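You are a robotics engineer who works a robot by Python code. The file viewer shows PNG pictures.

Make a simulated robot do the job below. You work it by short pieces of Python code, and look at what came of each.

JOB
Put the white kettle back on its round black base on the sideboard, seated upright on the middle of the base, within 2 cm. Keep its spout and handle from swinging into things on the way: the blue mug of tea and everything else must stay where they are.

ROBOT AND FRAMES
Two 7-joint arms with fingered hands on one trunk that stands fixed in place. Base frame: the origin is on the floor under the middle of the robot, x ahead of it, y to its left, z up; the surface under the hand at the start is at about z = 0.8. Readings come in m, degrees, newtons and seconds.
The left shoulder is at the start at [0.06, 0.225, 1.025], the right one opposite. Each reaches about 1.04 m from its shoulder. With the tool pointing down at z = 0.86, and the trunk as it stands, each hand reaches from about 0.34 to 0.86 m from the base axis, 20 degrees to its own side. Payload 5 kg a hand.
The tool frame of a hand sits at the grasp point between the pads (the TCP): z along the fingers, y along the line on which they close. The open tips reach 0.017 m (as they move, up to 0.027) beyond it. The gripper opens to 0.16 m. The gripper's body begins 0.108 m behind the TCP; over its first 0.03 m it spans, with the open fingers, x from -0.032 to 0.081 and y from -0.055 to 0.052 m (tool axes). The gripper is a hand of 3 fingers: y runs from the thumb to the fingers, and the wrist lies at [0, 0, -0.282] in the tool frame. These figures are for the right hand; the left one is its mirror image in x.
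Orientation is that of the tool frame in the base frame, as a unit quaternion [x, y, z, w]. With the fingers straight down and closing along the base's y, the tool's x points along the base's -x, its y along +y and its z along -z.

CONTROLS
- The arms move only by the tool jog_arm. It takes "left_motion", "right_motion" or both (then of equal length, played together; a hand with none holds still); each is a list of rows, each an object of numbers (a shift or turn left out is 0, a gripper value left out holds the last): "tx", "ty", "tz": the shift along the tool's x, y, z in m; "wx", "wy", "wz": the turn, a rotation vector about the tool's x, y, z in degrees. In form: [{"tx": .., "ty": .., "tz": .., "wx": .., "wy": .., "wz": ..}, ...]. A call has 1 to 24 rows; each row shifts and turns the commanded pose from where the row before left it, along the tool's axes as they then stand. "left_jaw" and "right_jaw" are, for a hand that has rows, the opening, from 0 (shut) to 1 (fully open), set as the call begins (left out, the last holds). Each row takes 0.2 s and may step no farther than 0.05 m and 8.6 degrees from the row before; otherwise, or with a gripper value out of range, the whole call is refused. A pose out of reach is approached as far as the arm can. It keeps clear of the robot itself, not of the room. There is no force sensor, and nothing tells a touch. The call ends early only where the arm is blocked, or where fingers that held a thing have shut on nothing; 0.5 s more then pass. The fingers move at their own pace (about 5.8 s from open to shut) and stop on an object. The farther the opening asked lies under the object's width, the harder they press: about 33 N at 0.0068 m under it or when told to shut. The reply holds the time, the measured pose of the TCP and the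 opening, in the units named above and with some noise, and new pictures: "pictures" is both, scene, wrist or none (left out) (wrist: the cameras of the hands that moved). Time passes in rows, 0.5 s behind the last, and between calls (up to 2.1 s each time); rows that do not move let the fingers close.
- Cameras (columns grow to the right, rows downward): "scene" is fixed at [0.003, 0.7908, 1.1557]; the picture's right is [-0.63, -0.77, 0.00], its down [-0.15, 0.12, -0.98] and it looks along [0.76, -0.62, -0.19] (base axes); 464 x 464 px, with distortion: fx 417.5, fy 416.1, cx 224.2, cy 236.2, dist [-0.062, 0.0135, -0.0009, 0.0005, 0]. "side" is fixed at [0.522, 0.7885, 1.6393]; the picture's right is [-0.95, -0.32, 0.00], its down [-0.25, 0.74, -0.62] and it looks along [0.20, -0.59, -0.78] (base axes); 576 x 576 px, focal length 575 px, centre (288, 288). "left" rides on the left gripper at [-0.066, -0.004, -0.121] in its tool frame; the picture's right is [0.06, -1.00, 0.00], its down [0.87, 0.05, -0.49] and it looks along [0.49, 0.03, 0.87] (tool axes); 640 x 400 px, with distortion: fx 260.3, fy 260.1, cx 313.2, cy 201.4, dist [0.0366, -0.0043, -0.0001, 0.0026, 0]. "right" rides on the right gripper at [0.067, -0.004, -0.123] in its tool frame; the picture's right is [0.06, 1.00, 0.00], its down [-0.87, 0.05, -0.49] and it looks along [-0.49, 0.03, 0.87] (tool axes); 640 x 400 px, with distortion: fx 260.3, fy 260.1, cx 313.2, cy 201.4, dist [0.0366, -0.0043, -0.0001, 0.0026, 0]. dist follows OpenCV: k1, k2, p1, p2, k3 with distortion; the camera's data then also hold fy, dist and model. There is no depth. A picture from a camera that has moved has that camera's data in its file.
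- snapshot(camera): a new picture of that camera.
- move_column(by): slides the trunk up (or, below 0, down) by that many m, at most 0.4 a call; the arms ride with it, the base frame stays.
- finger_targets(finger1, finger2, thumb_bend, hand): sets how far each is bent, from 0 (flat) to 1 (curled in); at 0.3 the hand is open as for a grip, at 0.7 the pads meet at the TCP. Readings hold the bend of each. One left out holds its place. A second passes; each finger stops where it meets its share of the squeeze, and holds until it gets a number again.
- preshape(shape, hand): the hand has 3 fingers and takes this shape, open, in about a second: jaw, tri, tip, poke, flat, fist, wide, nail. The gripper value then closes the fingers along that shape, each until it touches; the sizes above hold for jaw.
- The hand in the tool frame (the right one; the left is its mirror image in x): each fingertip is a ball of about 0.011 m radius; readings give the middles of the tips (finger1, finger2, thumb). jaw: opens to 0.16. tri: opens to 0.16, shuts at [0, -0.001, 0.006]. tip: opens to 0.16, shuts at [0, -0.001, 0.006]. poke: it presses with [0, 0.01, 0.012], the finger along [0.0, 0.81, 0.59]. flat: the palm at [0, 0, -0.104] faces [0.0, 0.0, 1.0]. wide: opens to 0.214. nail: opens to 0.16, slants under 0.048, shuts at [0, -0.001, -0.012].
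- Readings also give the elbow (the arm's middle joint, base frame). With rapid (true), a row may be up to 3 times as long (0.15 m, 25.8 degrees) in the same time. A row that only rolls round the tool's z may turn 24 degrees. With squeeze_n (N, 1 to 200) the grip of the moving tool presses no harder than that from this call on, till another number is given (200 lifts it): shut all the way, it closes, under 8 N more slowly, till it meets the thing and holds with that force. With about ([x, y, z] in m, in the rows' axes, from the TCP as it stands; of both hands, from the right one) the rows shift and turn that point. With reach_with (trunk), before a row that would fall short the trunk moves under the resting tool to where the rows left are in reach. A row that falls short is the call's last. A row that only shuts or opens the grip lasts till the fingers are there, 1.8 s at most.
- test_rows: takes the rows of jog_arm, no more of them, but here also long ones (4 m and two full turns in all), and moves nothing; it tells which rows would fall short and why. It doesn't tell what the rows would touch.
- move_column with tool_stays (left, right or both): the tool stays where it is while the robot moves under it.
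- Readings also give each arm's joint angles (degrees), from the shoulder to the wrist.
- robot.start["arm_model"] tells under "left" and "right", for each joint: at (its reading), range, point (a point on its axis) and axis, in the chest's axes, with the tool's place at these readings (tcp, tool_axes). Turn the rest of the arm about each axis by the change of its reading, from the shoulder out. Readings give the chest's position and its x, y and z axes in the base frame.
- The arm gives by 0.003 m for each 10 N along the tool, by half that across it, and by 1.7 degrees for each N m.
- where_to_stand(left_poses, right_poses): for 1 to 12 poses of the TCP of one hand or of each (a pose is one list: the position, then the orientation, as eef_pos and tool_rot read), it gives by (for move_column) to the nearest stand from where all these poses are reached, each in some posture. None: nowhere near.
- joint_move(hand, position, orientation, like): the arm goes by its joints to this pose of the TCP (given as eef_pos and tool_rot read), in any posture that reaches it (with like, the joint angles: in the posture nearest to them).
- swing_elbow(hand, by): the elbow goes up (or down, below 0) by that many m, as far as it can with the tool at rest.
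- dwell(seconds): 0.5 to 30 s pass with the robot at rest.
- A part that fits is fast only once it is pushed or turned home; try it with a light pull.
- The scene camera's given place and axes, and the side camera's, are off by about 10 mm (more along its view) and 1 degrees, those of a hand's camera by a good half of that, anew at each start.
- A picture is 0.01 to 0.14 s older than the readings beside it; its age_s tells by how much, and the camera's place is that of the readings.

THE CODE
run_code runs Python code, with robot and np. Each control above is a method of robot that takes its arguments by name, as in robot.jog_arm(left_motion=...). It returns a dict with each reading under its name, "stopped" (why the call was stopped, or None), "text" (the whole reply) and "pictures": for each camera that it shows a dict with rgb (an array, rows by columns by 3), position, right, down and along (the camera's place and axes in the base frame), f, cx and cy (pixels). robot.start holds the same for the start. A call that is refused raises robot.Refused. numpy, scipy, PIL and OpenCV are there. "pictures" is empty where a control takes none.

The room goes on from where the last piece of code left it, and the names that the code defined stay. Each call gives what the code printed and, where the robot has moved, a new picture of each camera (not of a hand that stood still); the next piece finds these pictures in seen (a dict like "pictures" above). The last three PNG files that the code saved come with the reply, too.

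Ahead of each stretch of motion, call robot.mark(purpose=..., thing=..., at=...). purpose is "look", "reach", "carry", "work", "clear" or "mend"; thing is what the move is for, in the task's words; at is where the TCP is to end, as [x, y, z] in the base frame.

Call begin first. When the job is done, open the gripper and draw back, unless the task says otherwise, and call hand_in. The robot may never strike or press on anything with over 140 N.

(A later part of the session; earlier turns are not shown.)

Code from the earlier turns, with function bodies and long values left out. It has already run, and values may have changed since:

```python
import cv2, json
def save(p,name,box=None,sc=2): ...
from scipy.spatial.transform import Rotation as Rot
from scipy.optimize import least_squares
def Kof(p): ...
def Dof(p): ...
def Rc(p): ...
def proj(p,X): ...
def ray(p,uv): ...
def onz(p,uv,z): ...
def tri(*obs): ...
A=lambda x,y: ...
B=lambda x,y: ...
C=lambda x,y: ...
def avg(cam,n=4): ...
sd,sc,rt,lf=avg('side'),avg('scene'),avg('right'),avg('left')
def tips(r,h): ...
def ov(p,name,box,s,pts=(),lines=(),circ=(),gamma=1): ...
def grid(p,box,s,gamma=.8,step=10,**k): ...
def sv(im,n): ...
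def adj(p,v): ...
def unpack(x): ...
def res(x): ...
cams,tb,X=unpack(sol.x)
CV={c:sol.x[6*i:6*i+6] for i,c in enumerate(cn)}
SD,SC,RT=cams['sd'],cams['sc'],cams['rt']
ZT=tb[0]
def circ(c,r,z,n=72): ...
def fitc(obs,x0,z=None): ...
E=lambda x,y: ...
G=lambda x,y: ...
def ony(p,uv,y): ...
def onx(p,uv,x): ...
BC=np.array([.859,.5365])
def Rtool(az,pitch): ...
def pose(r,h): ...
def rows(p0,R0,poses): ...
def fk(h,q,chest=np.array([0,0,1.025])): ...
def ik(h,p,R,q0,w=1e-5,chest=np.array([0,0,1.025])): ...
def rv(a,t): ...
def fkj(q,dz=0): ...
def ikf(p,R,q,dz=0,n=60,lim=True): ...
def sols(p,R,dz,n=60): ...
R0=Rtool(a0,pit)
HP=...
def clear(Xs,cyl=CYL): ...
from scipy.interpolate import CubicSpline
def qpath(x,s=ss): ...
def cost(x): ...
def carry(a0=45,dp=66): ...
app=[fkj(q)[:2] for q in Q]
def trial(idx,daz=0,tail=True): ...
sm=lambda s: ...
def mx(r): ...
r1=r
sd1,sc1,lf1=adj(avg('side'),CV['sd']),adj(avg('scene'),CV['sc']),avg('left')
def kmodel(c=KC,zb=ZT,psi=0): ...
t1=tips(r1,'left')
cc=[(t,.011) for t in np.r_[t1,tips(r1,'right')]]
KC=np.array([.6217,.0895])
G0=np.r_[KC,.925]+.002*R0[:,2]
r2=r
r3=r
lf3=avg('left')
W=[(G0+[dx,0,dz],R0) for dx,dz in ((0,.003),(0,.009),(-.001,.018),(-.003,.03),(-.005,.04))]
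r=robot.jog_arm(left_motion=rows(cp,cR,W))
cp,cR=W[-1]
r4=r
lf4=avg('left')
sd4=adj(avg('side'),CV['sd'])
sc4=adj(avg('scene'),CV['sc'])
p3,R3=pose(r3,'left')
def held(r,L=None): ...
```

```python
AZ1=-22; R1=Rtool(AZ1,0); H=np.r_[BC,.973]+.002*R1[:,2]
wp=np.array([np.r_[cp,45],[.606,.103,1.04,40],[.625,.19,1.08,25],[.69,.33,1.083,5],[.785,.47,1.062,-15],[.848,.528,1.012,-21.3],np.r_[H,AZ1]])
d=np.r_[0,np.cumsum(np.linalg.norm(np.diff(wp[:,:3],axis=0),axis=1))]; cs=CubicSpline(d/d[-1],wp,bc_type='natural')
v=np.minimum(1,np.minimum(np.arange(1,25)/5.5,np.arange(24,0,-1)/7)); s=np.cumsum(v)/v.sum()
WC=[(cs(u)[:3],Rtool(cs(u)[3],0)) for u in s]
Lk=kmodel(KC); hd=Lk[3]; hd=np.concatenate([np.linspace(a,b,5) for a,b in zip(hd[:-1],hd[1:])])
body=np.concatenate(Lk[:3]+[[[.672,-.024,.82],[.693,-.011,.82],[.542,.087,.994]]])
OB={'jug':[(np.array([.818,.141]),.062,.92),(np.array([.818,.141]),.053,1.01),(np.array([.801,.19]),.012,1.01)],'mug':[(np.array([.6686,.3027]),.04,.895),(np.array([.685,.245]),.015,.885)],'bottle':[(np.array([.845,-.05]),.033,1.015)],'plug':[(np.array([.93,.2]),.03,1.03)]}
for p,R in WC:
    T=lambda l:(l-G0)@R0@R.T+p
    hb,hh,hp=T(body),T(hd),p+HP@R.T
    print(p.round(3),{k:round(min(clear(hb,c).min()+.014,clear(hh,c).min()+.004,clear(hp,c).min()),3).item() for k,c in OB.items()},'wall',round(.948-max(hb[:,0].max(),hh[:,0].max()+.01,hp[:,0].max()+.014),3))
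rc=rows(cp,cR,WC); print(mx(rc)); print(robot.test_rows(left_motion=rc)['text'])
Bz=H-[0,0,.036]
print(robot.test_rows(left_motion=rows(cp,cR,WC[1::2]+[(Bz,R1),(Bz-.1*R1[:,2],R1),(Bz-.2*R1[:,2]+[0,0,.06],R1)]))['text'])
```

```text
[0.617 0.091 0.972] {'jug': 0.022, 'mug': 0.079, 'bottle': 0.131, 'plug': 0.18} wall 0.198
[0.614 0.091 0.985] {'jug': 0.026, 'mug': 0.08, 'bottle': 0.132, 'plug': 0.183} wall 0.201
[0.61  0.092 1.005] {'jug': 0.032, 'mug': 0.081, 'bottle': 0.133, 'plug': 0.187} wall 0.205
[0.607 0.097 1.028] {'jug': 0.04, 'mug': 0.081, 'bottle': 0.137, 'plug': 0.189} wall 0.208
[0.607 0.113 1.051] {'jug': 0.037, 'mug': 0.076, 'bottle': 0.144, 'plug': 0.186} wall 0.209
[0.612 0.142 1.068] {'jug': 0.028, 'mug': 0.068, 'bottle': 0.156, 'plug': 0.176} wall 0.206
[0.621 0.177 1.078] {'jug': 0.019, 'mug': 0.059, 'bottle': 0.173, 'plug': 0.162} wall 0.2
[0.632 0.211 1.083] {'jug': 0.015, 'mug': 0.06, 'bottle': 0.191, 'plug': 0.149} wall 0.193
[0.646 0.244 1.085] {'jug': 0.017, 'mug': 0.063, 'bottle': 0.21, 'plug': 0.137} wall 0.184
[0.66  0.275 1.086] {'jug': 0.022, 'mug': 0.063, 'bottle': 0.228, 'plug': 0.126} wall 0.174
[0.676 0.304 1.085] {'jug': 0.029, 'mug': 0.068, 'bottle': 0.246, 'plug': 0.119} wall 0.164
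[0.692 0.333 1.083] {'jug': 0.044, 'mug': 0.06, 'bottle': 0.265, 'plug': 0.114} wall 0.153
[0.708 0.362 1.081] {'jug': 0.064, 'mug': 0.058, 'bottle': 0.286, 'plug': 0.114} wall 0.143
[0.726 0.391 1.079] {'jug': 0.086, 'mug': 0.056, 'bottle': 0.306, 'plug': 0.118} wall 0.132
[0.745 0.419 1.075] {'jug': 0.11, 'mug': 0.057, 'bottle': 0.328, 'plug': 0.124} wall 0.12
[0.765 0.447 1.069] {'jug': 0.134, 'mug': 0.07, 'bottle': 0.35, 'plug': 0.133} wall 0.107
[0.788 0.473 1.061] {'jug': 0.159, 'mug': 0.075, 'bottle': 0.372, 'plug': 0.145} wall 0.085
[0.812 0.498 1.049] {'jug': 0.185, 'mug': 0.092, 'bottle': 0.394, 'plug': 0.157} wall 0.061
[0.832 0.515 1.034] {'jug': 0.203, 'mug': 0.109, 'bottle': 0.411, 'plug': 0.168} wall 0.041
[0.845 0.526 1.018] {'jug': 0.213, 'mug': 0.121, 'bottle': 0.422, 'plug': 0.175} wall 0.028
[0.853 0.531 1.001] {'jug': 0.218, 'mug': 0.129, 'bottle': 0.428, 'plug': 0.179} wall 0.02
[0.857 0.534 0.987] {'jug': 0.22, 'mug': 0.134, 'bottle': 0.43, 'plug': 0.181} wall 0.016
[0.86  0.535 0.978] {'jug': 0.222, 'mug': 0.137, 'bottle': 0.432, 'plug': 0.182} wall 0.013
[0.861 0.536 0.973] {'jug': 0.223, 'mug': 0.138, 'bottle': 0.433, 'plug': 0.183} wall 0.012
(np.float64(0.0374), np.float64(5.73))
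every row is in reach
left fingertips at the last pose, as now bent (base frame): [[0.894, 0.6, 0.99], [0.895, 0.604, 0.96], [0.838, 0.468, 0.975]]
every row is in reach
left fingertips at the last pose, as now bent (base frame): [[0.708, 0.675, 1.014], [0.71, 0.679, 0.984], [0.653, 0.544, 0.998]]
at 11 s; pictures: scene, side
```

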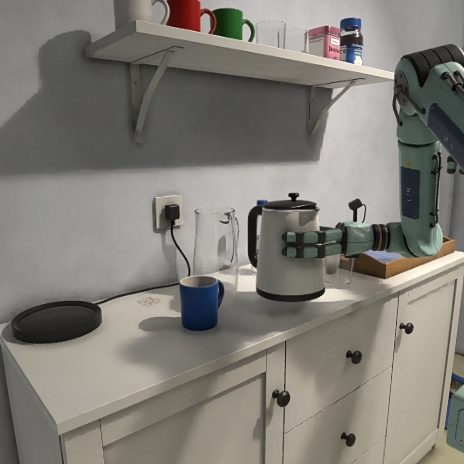

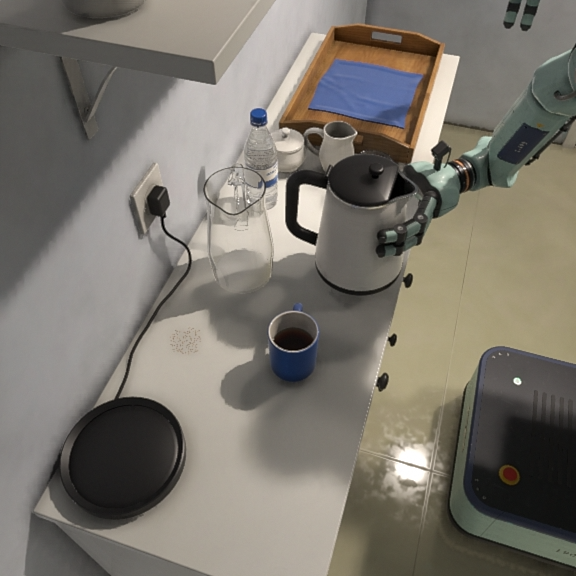

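```python
H=np.r_[BC,.973]+.002*R1[:,2]+[-.006,0,0]
wp=np.array([np.r_[cp,45],[.600,.103,1.04,41],[.598,.20,1.086,27],[.662,.345,1.088,6],[.772,.48,1.062,-15],[.840,.53,1.012,-21.3],np.r_[H,AZ1]])
d=np.r_[0,np.cumsum(np.linalg.norm(np.diff(wp[:,:3],axis=0),axis=1))]; cs=CubicSpline(d/d[-1],wp,bc_type='natural')
WC=[(cs(u)[:3],Rtool(cs(u)[3],0)) for u in s]
M=[]
for p,R in WC:
    T=lambda l:(l-G0)@R0@R.T+p
    hb,hh,hp=T(body),T(hd),p+HP@R.T
    M.append([min(clear(hb,c).min()+.014,clear(hh,c).min()+.004,clear(hp,c).min()) for c in OB.values()])
M=np.array(M); print(M.T.round(3))
rc=rows(cp,cR,WC); print(mx(rc)); t=robot.test_rows(left_motion=rc)['text']; print(t)
assert t.startswith('every') and M[2:].min()>.033
r=robot.jog_arm(left_motion=rc); print(r['text'],r['stopped']); r5=r
cp,cR=WC[-1]
lf5=avg('left'); sd5=adj(avg('side'),CV['sd']); sc5=adj(avg('scene'),CV['sc'])
BL=[circ(BC,.089,.82),circ(BC,.079,.812)]
sv(grid(sd5,(0,300,280,560),4,lines=held(r5)+BL,gamma=.6),'a.png')
sv(grid(sc5,(0,170,200,360),5,lines=held(r5)+BL,gamma=.6),'b.png')
sv(cv2.resize(np.dstack([lf4['rgb'][...,1],lf5['rgb'][...,1],lf5['rgb'][...,1]]),None,fx=2,fy=2),'c.png')
```

```text
[[0.022 0.027 0.033 0.043 0.043 0.042 0.043 0.046 0.051 0.057 0.059 0.068 0.082 0.1   0.119 0.14  0.163 0.186 0.204 0.213 0.217 0.219 0.22  0.221]
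 [0.079 0.08  0.081 0.083 0.081 0.076 0.067 0.066 0.069 0.069 0.068 0.065 0.063 0.059 0.059 0.072 0.075 0.09  0.106 0.118 0.126 0.131 0.133 0.134]
 [0.131 0.133 0.135 0.141 0.152 0.171 0.193 0.215 0.234 0.252 0.269 0.286 0.303 0.322 0.34  0.36  0.379 0.399 0.414 0.423 0.428 0.43  0.431 0.432]
 [0.18  0.184 0.188 0.192 0.193 0.189 0.182 0.175 0.167 0.159 0.151 0.146 0.143 0.143 0.146 0.151 0.158 0.166 0.174 0.179 0.182 0.183 0.183 0.183]]
(np.float64(0.0382), np.float64(5.11))
every row is in reach
left fingertips at the last pose, as now bent (base frame): [[0.888, 0.6, 0.99], [0.889, 0.604, 0.96], [0.832, 0.469, 0.975]]
clock: 17.1
left_eef_pos: [0.8547, 0.5376, 0.976]
left_tool_rot: [0.135, 0.694, -0.135, 0.694]
left_grip_width: 0.1246
left_shape: jaw
left_bend: [0.4, 0.38, 0.39]
left_fingertips: [[-0.0149, 0.0702, 0.0071], [0.0157, 0.0753, 0.0069], [0.0002, -0.0718, 0.0045]]
left_joint angles: [33.0, 51.6, -8.9, 65.2, -56.3, -73.4, 155.8]
left_elbow: [0.3401, 0.4769, 1.1687]
right_eef_pos: [0.44, -0.4291, 1.1101]
right_tool_rot: [-0.001, 1.0, 0.0, -0.001]
right_grip_width: 0.1598
right_shape: jaw
right_bend: [0.3, 0.3, 0.3]
right_fingertips: [[0.0152, 0.0895, 0.007], [-0.0154, 0.0906, 0.0055], [0.0002, -0.0926, 0.0054]]
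right_joint angles: [-8.3, -1.4, -17.8, 95.6, -50.9, 99.5, -128.0]
right_elbow: [0.0878, -0.3725, 1.3997]
left joints allow a turn about the tool's z of: [360.0, -20.0]
trunk travel left (down, up): [-0.413, 0.177]
chest position: [0.0006, 0.0003, 1.0252]
chest axes: [[1.0, 0.0, -0.0009], [0.0, 1.0, -0.0006], [0.0009, 0.0006, 1.0]] None
at 17 s; pictures: scene, left, side, a.png, b.png, c.png
```

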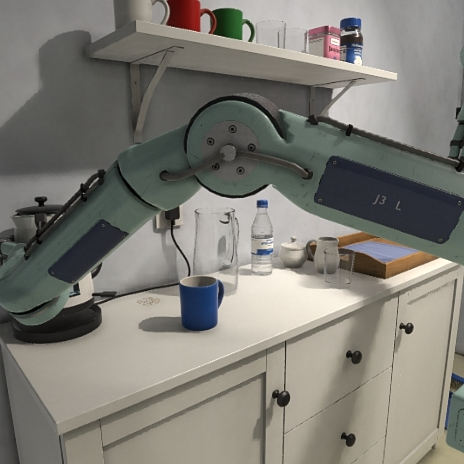

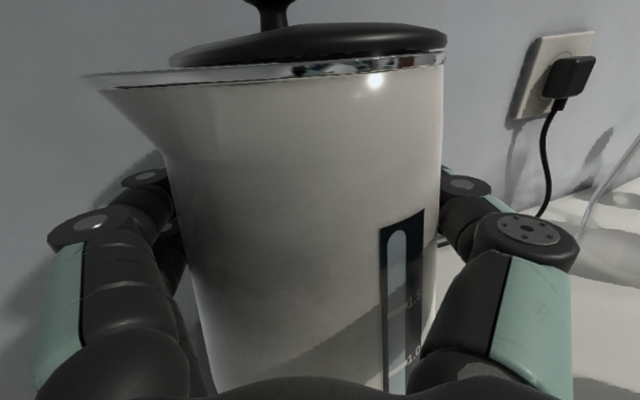

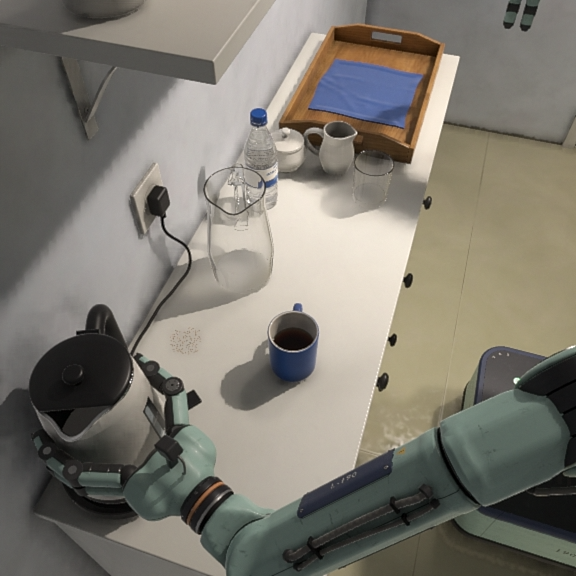

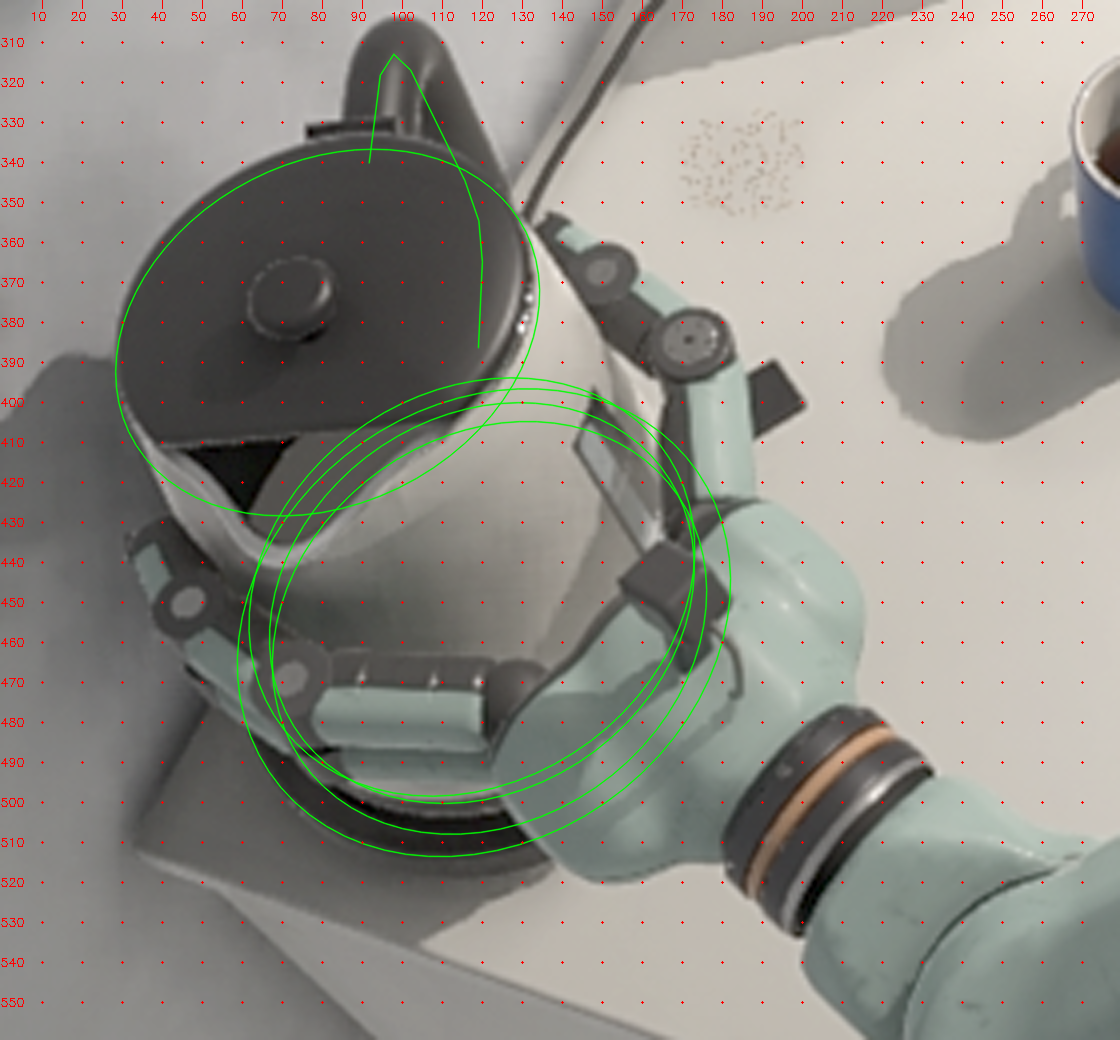

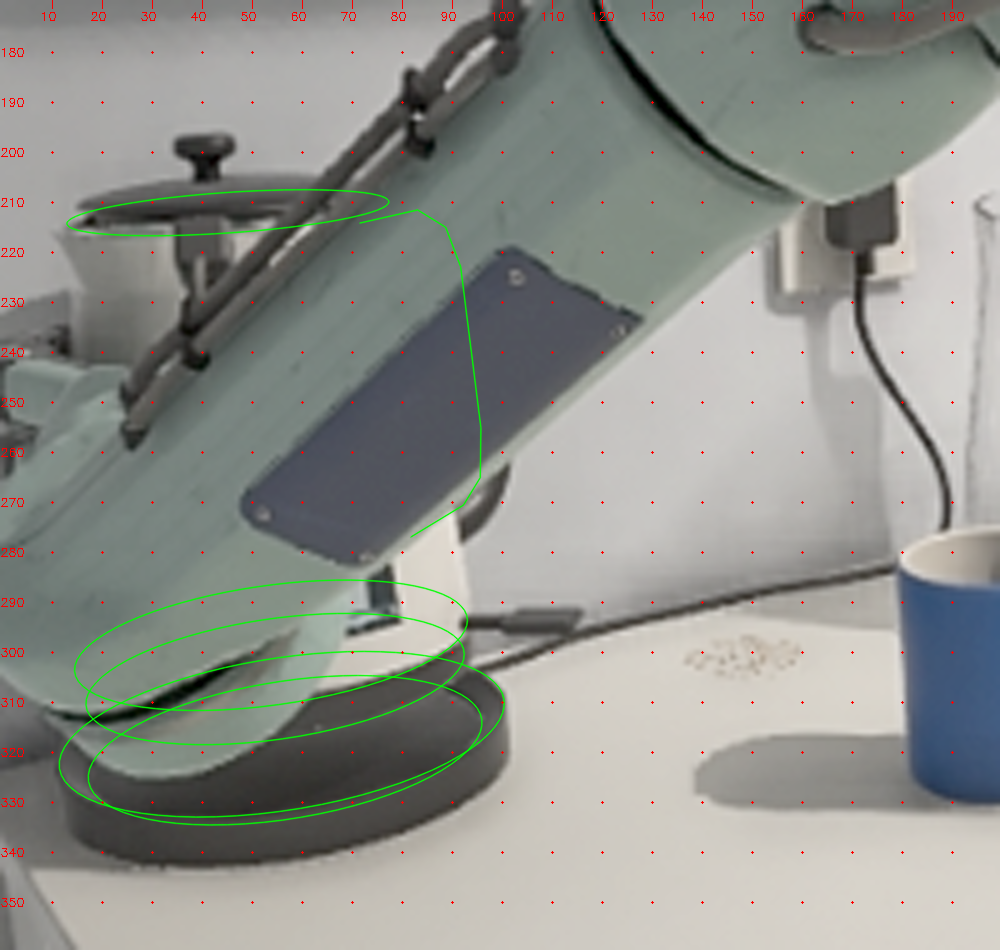

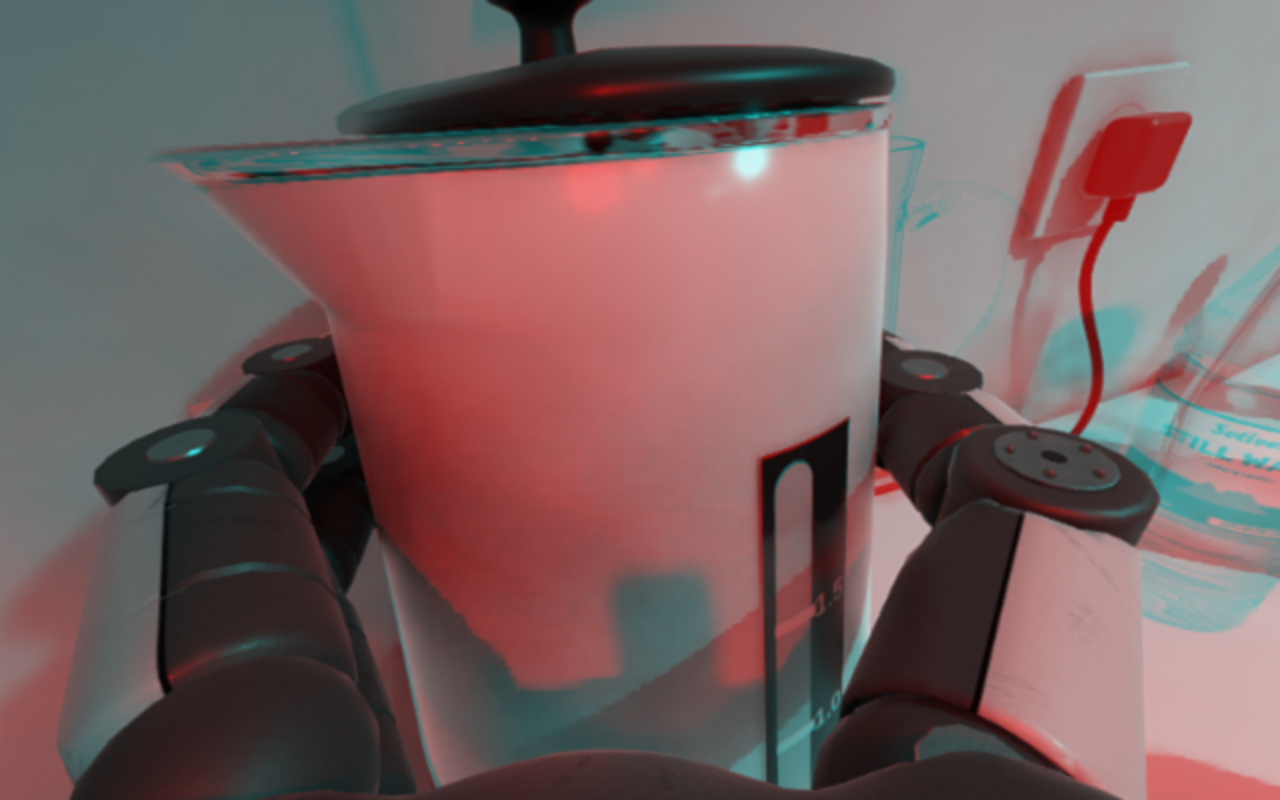

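```python
sv(grid(sd5,(20,320,220,520),6,gamma=.55),'a.png')
sv(np.vstack([grid(sc5,(0,265,130,350),10,gamma=.45),grid(adj(sc,CV['sc']),(0,290,130,350),10,gamma=.45)]),'b.png')
sv(grid(sd1,(45,385,200,530),8,gamma=.5),'c.png')
```

```text
at 17 s; pictures: a.png, b.png, c.png
```

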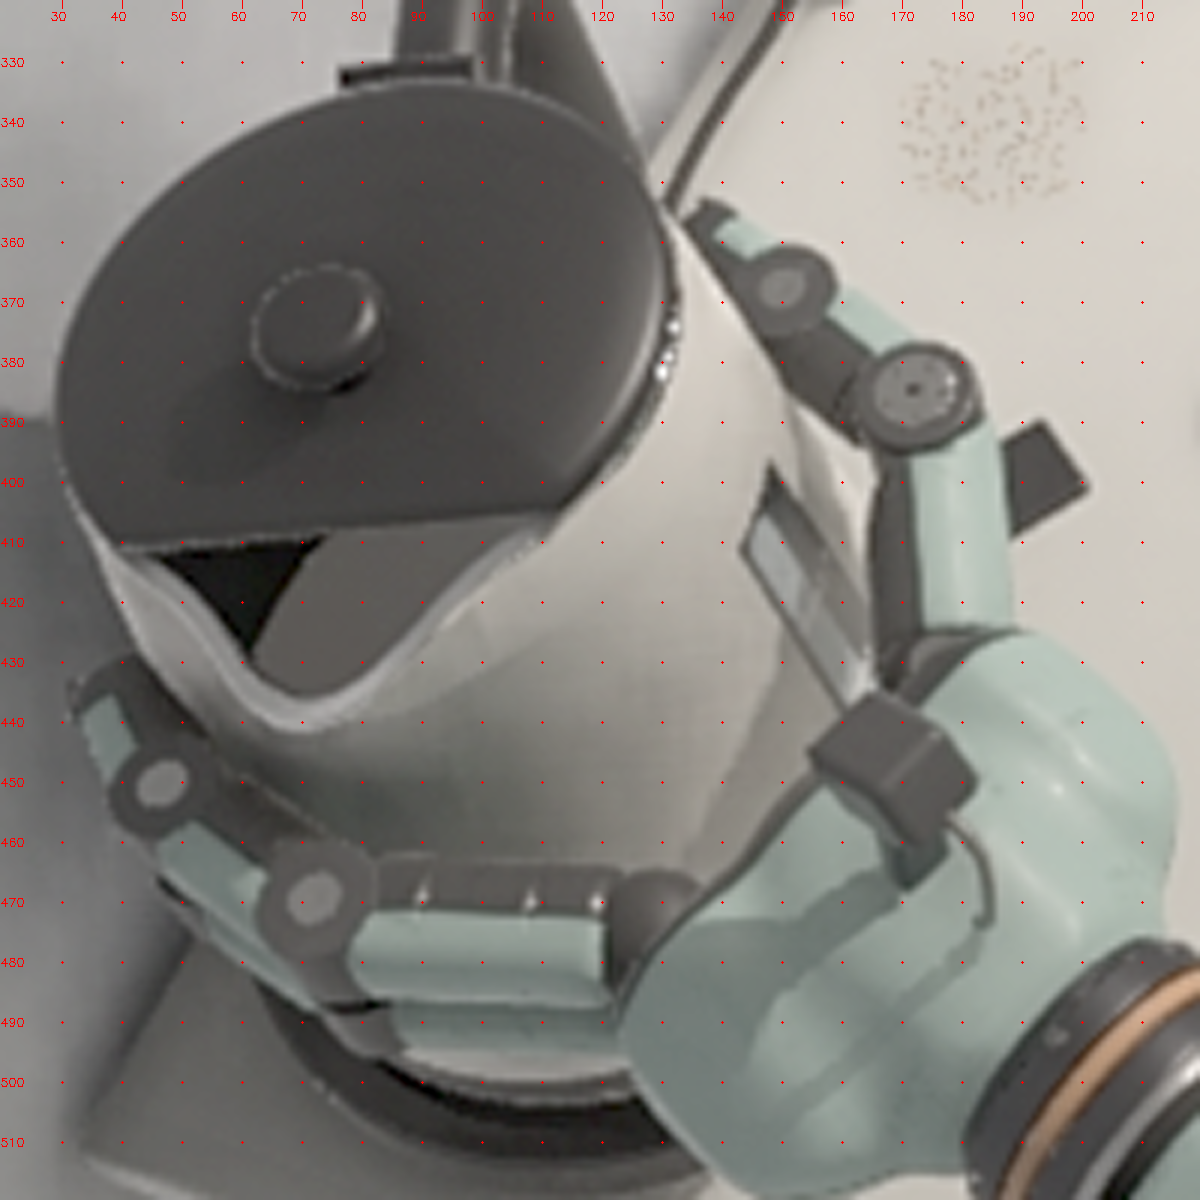

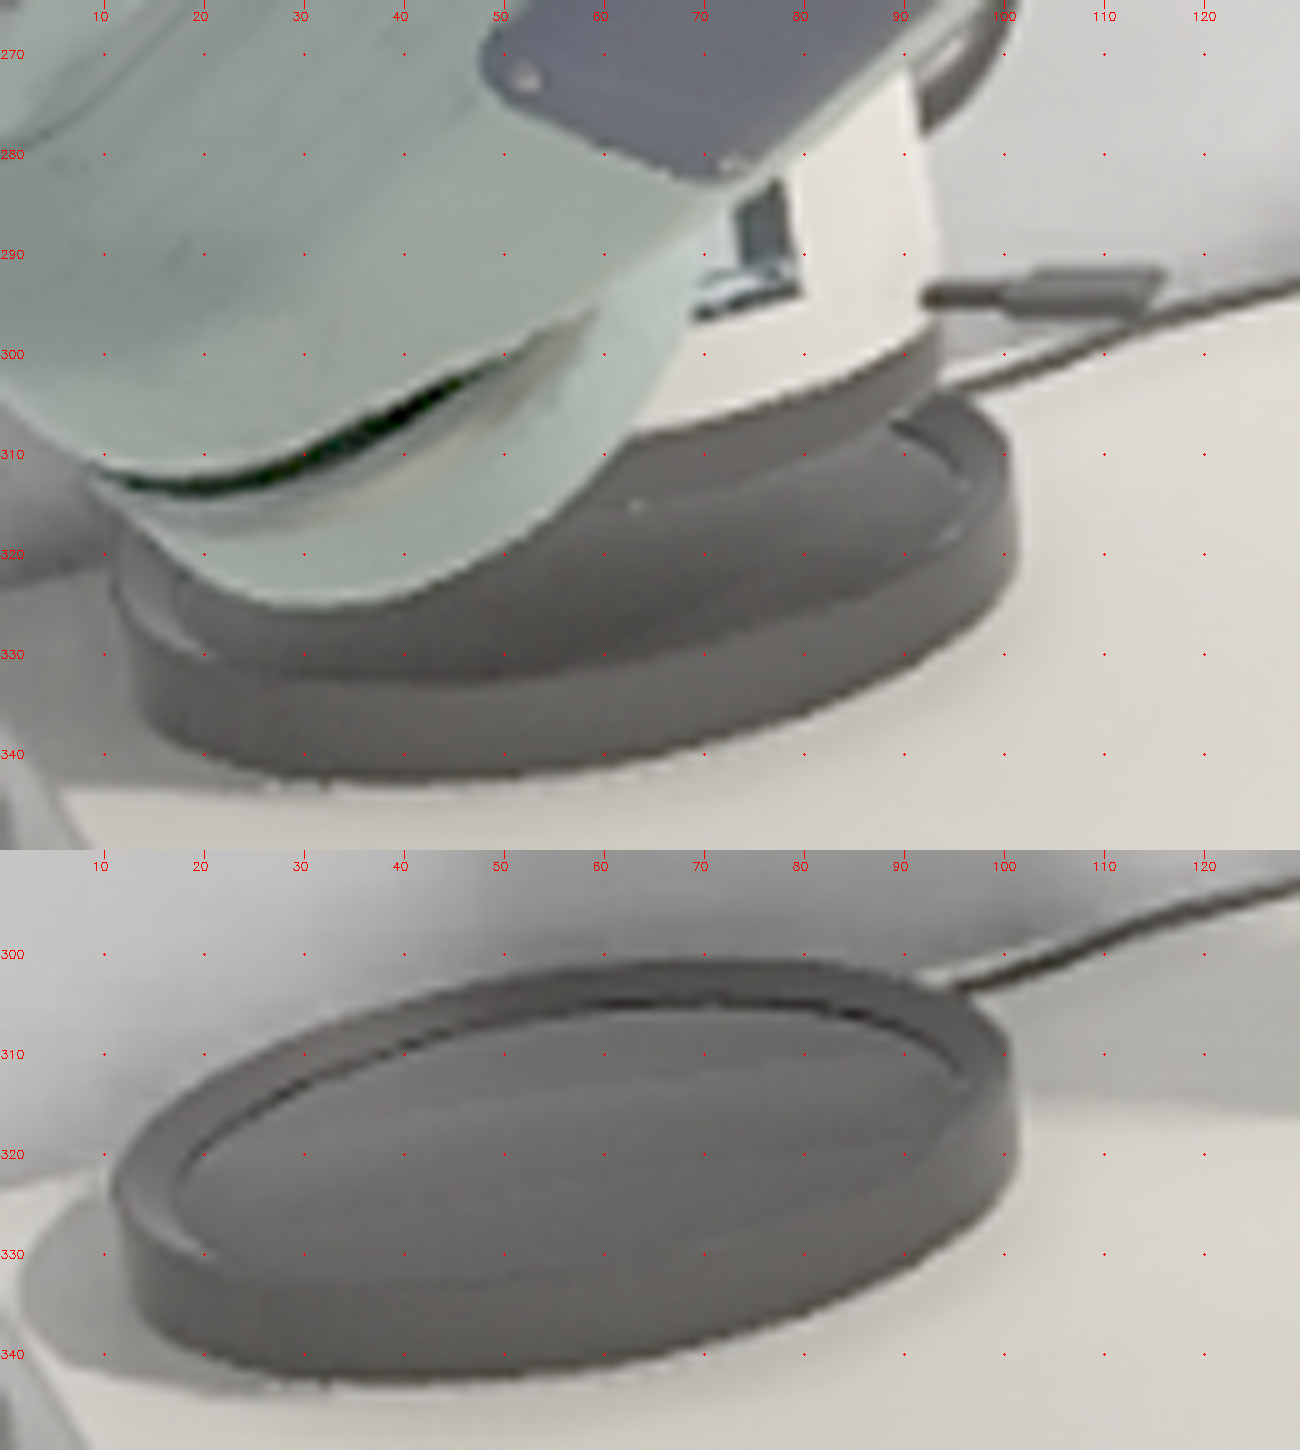

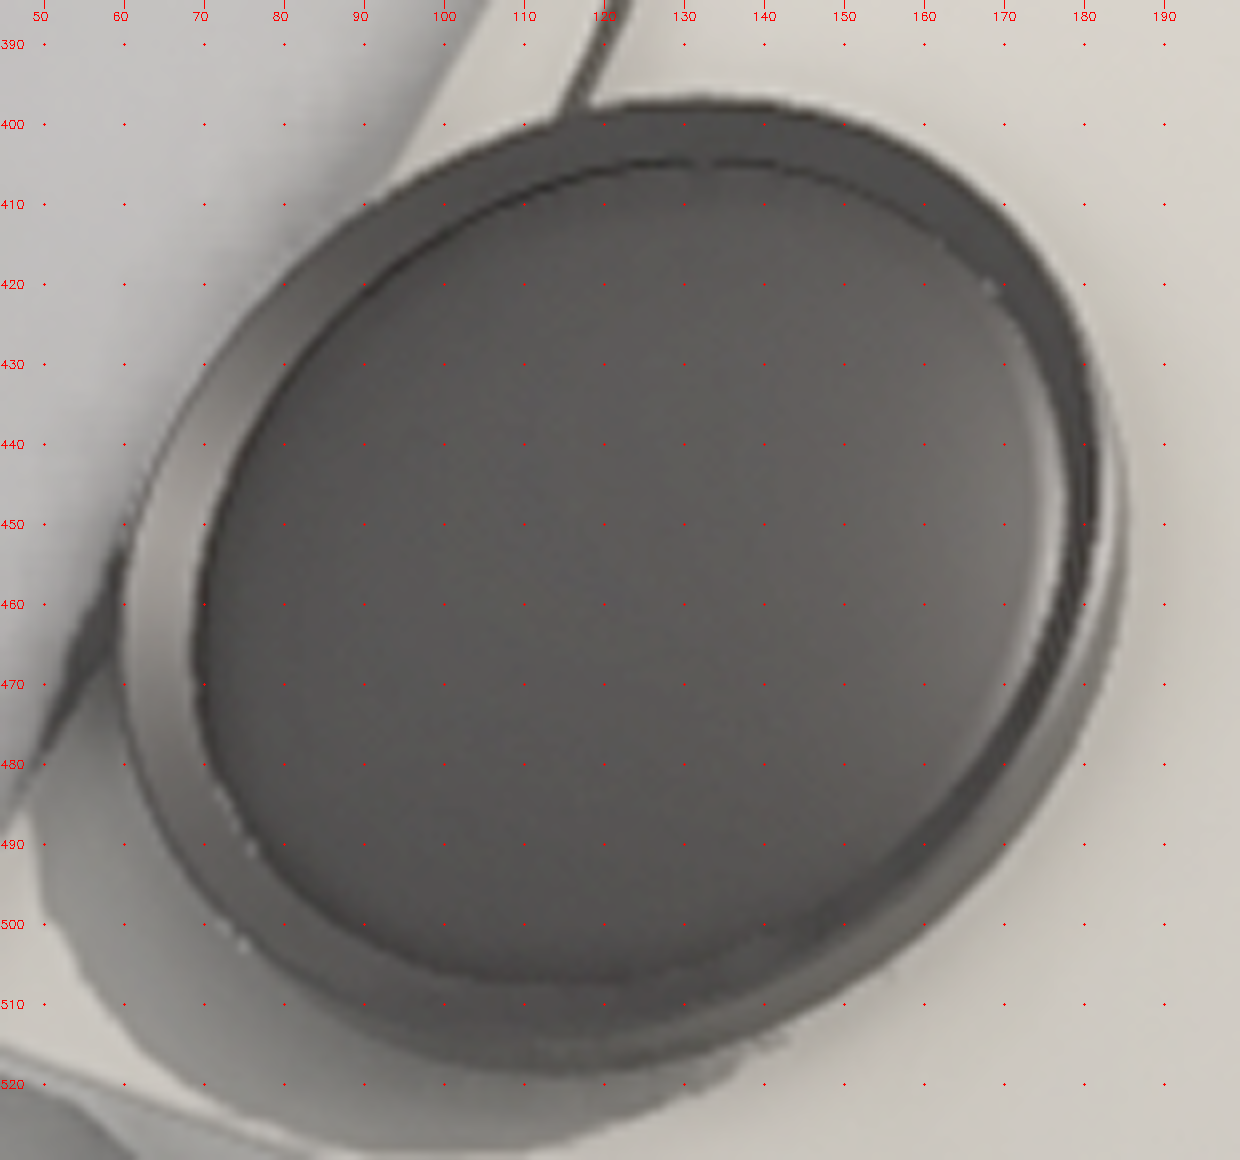

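```python
def cd(p,L,uvs):
    u=proj(p,L); a,b=u[:-1],u[1:]; out=[]
    for q in np.array(uvs,float):
        e=b-a; t=np.clip(((q-a)*e).sum(1)/(e*e).sum(1),0,1); dd=q-(a+e*t[:,None]); n=np.linalg.norm(dd,axis=1); i=n.argmin()
        out.append(n[i]*np.sign(e[i,0]*dd[i,1]-e[i,1]*dd[i,0]))
    return out
def fb(x):
    c=x[:2]; r=[]
    L=circ(c,x[2],x[3]); r+=cd(SD,L,[(59.5,465),(70,427),(90,410.5),(132,396.5),(160,403.5),(175,418.5),(182.7,445),(75,502.7),(112,515),(170,484)])+cd(SC,L,[(10.6,323),(30,308),(50,302.3),(70,300.3),(90,302.5),(100.6,310.5),(44,333),(70,329.5)])
    L=circ(c,x[4],x[5]); r+=cd(SD,L,[(69.3,465),(80,432.5),(100,414),(132,404.7),(160,413.3),(178,448),(112,507),(76,491)])+cd(SC,L,[(20,319.5),(40,309),(70,304.7),(90,307.8),(96,312.5)])
    L=circ(c,x[2],x[6]); r+=cd(SD,L,[(115,519),(150,508.5),(175,484.5),(185.8,450)])+cd(SC,L,[(40,343),(20,340),(70,338.7),(90,331.5),(101.4,320)])
    return r
o=least_squares(fb,[.859,.5365,.089,.82,.079,.812,ZT],x_scale=.01); print('base',o.x,np.round(o.fun,1)); BF=o.x
def fk0(x):
    c=x[:2]; r=[]
    L=circ(c,x[2],ZT+.001); r+=cd(SD,L,[(353,307),(335,304),(320,295),(372,303.5),(385,294.5)])+cd(SC,L,[(290,317.6),(270,315.3),(310,314),(260,311.5)])
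    L=circ(c,x[3],ZT+x[4]); r+=cd(SD,L,[(353,302.3),(335,299.5),(320,290),(372,299.5),(385,290.5)])+cd(SC,L,[(290,312),(270,309.7),(310,308.5),(260,306),(252.3,300),(320.6,302)])
    return r
o=least_squares(fk0,[.622,.0895,.075,.077,.015],x_scale=.01); print('kettle0',o.x,np.round(o.fun,1)); KF=o.x
K0=np.r_[KF[:2],ZT]; kn=X['knob']-K0; ksp=X['spout']-K0
def f5(x):
    R=Rot.from_rotvec(np.r_[x[3:5],0]).as_matrix()@Rot.from_euler('z',x[5]).as_matrix(); T=lambda L:np.atleast_2d(L)@R.T+x[:3]; r=[]
    L=T(circ([0,0],KF[2],.001)); r+=cd(SD,L,[(110,503.5),(95,501),(122,503),(85,496.5)])+cd(SC,L,[(63,315.3),(80,311.3),(90,306.3)])
    L=T(circ([0,0],KF[3],KF[4])); r+=cd(SD,L,[(110,499.8),(95,497.8),(122,498.7)])+cd(SC,L,[(63,308.3),(80,304),(90,299.5),(93.8,295)])
    L=T(circ([0,0],.060,.195)); r+=cd(SD,L,[(133,372),(126,392),(32,405)])
    r+=list(proj(SD,T(kn))[0]-(71.7,373.3))+list(proj(SC,T(kn))[0]-(40.5,197))+list(proj(SD,T(ksp))[0]-(68,441.5))
    return r
o=least_squares(f5,[.85,.54,.847,0,0,np.radians(-67)],x_scale=.01); print('held',o.x[:3],np.degrees(o.x[3:]),np.round(o.fun,1)); K5=o.x
print('rigid prediction',held(r5,[K0[None]]),held(r5,[X['knob'][None]]), tri((SD,(71.7,373.3)),(SC,(40.5,197))))
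```

```text
base [0.858  0.5364 0.0901 0.8195 0.0789 0.8122 0.8001] [-0.7  2.2 -0.2 -0.1 -0.  -0.8 -0.8  0.3  0.3  0.2  0.4 -0.4 -0.2 -0.3 -0.7 -0.5 -0.4 -0.1 -1.1 -0.3  0.1  0.3  0.3  1.3 -1.   0.4  0.1  0.3 -0.1 -0.3  0.2
  0.1  0.   0.1  0.4  0.1  0.2 -0.4 -0.1 -0.3]
kettle0 [0.6224 0.0871 0.0771 0.0784 0.0159] [ 0.1  0.2 -0.1  0.3  0.4 -0.2 -0.2 -0.9 -0.4 -0.3  0.2 -0.5  0.2 -0.4  0.4  0.3 -0.5 -0.1  0.5  0.3]
held [0.8481 0.5411 0.8462] [  1.6871   1.8374 -69.106 ] [ 0.1  0.1  0.7  0.3 -0.4  0.   0.  -0.4 -0.9  0.1 -0.1 -0.1  0.1  0.1 -0.9 -0.8  0.5 -1.8  0.1 -0.9  0.1  0.3 -0.9]
rigid prediction [array([[0.8498, 0.538 , 0.8467]])] [array([[0.8467, 0.5514, 1.0719]])] (array([0.8506, 0.5473, 1.0718]), [array([ 0.1, -0.2]), array([-0.1,  0. ])])
at 17 s; pictures: none, as the robot has not moved
```

```python
dR=Rot.from_rotvec([-1.5,-1.6,0],degrees=True); kb=K5[:3].copy(); kt=np.array([.858,.5364,.826])
W=[]
for u,w in ((.25,.15),(.6,.45),(.88,.78),(1,1)):
    Ru=Rot.from_rotvec(dR.as_rotvec()*u).as_matrix(); k=kb+(kt-kb)*[u,u,w]
    W.append((k+Ru@(cp-kb),Ru@cR))
rc=rows(cp,cR,W); t=robot.test_rows(left_motion=rc)['text']; assert t.startswith('every'),t
r=robot.jog_arm(left_motion=rc); cp,cR=W[-1]; print(r['text'],cp); r6=r
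lf6=avg('left'); sd6=adj(avg('side'),CV['sd']); sc6=adj(avg('scene'),CV['sc'])
p5,R5=pose(r5,'left'); RK=Rot.from_rotvec(np.r_[K5[3:5],0]).as_matrix()@Rot.from_euler('z',K5[5]).as_matrix()
KL=[circ([0,0],KF[2],.001),circ([0,0],KF[3],KF[4]),circ([0,0],.06,.195),circ(kn[:2],.012,kn[2]-.003)]
def held5(r,L=KL):
    p,R=pose(r,'left'); return [(l@RK.T+K5[:3]-p5)@R5@R.T+p for l in L]
print(held5(r6,[np.zeros((1,3))]))
sv(np.hstack([grid(sd6,(20,330,200,530),5,lines=held5(r6),gamma=.55),grid(sd6,(20,330,200,530),5,gamma=.55)]),'a.png')
sv(np.vstack([grid(sc6,(0,280,130,350),10,lines=held5(r6),gamma=.45),grid(sc6,(0,280,130,350),10,gamma=.45)]),'b.png')
sv(cv2.resize(np.dstack([lf5['rgb'][...,1],lf6['rgb'][...,1],lf6['rgb'][...,1]]),None,fx=2,fy=2),'c.png')
```

```text
clock: 18.4
left_eef_pos: [0.8605, 0.5359, 0.9558]
left_tool_rot: [0.128, 0.683, -0.144, 0.704]
left_grip_width: 0.1246
left_shape: jaw
left_bend: [0.4, 0.38, 0.39]
left_fingertips: [[-0.0149, 0.0702, 0.0071], [0.0157, 0.0753, 0.0069], [0.0002, -0.0718, 0.0045]]
left_joint angles: [34.3, 55.1, -7.1, 62.8, -54.5, -74.8, 155.1]
left_elbow: [0.3475, 0.4822, 1.1409]
right_eef_pos: [0.4403, -0.429, 1.11]
right_tool_rot: [-0.001, 1.0, 0.0, -0.001]
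right_grip_width: 0.1598
right_shape: jaw
right_bend: [0.3, 0.3, 0.3]
right_fingertips: [[0.0152, 0.0895, 0.007], [-0.0154, 0.0906, 0.0055], [0.0002, -0.0926, 0.0054]]
right_joint angles: [-8.3, -1.4, -17.8, 95.6, -50.9, 99.4, -128.0]
right_elbow: [0.0878, -0.3725, 1.3997]
left joints allow a turn about the tool's z of: [360.0, -20.0]
trunk travel left (down, up): [-0.413, 0.177]
chest position: [0.0009, 0.0004, 1.0251]
chest axes: [[1.0, 0.0, -0.0011], [0.0, 1.0, -0.0007], [0.0011, 0.0007, 1.0]] [0.8612 0.5344 0.9531]
[array([[0.8571, 0.5358, 0.8258]])]
at 18 s; pictures: scene, left, side, a.png, b.png, c.png
```

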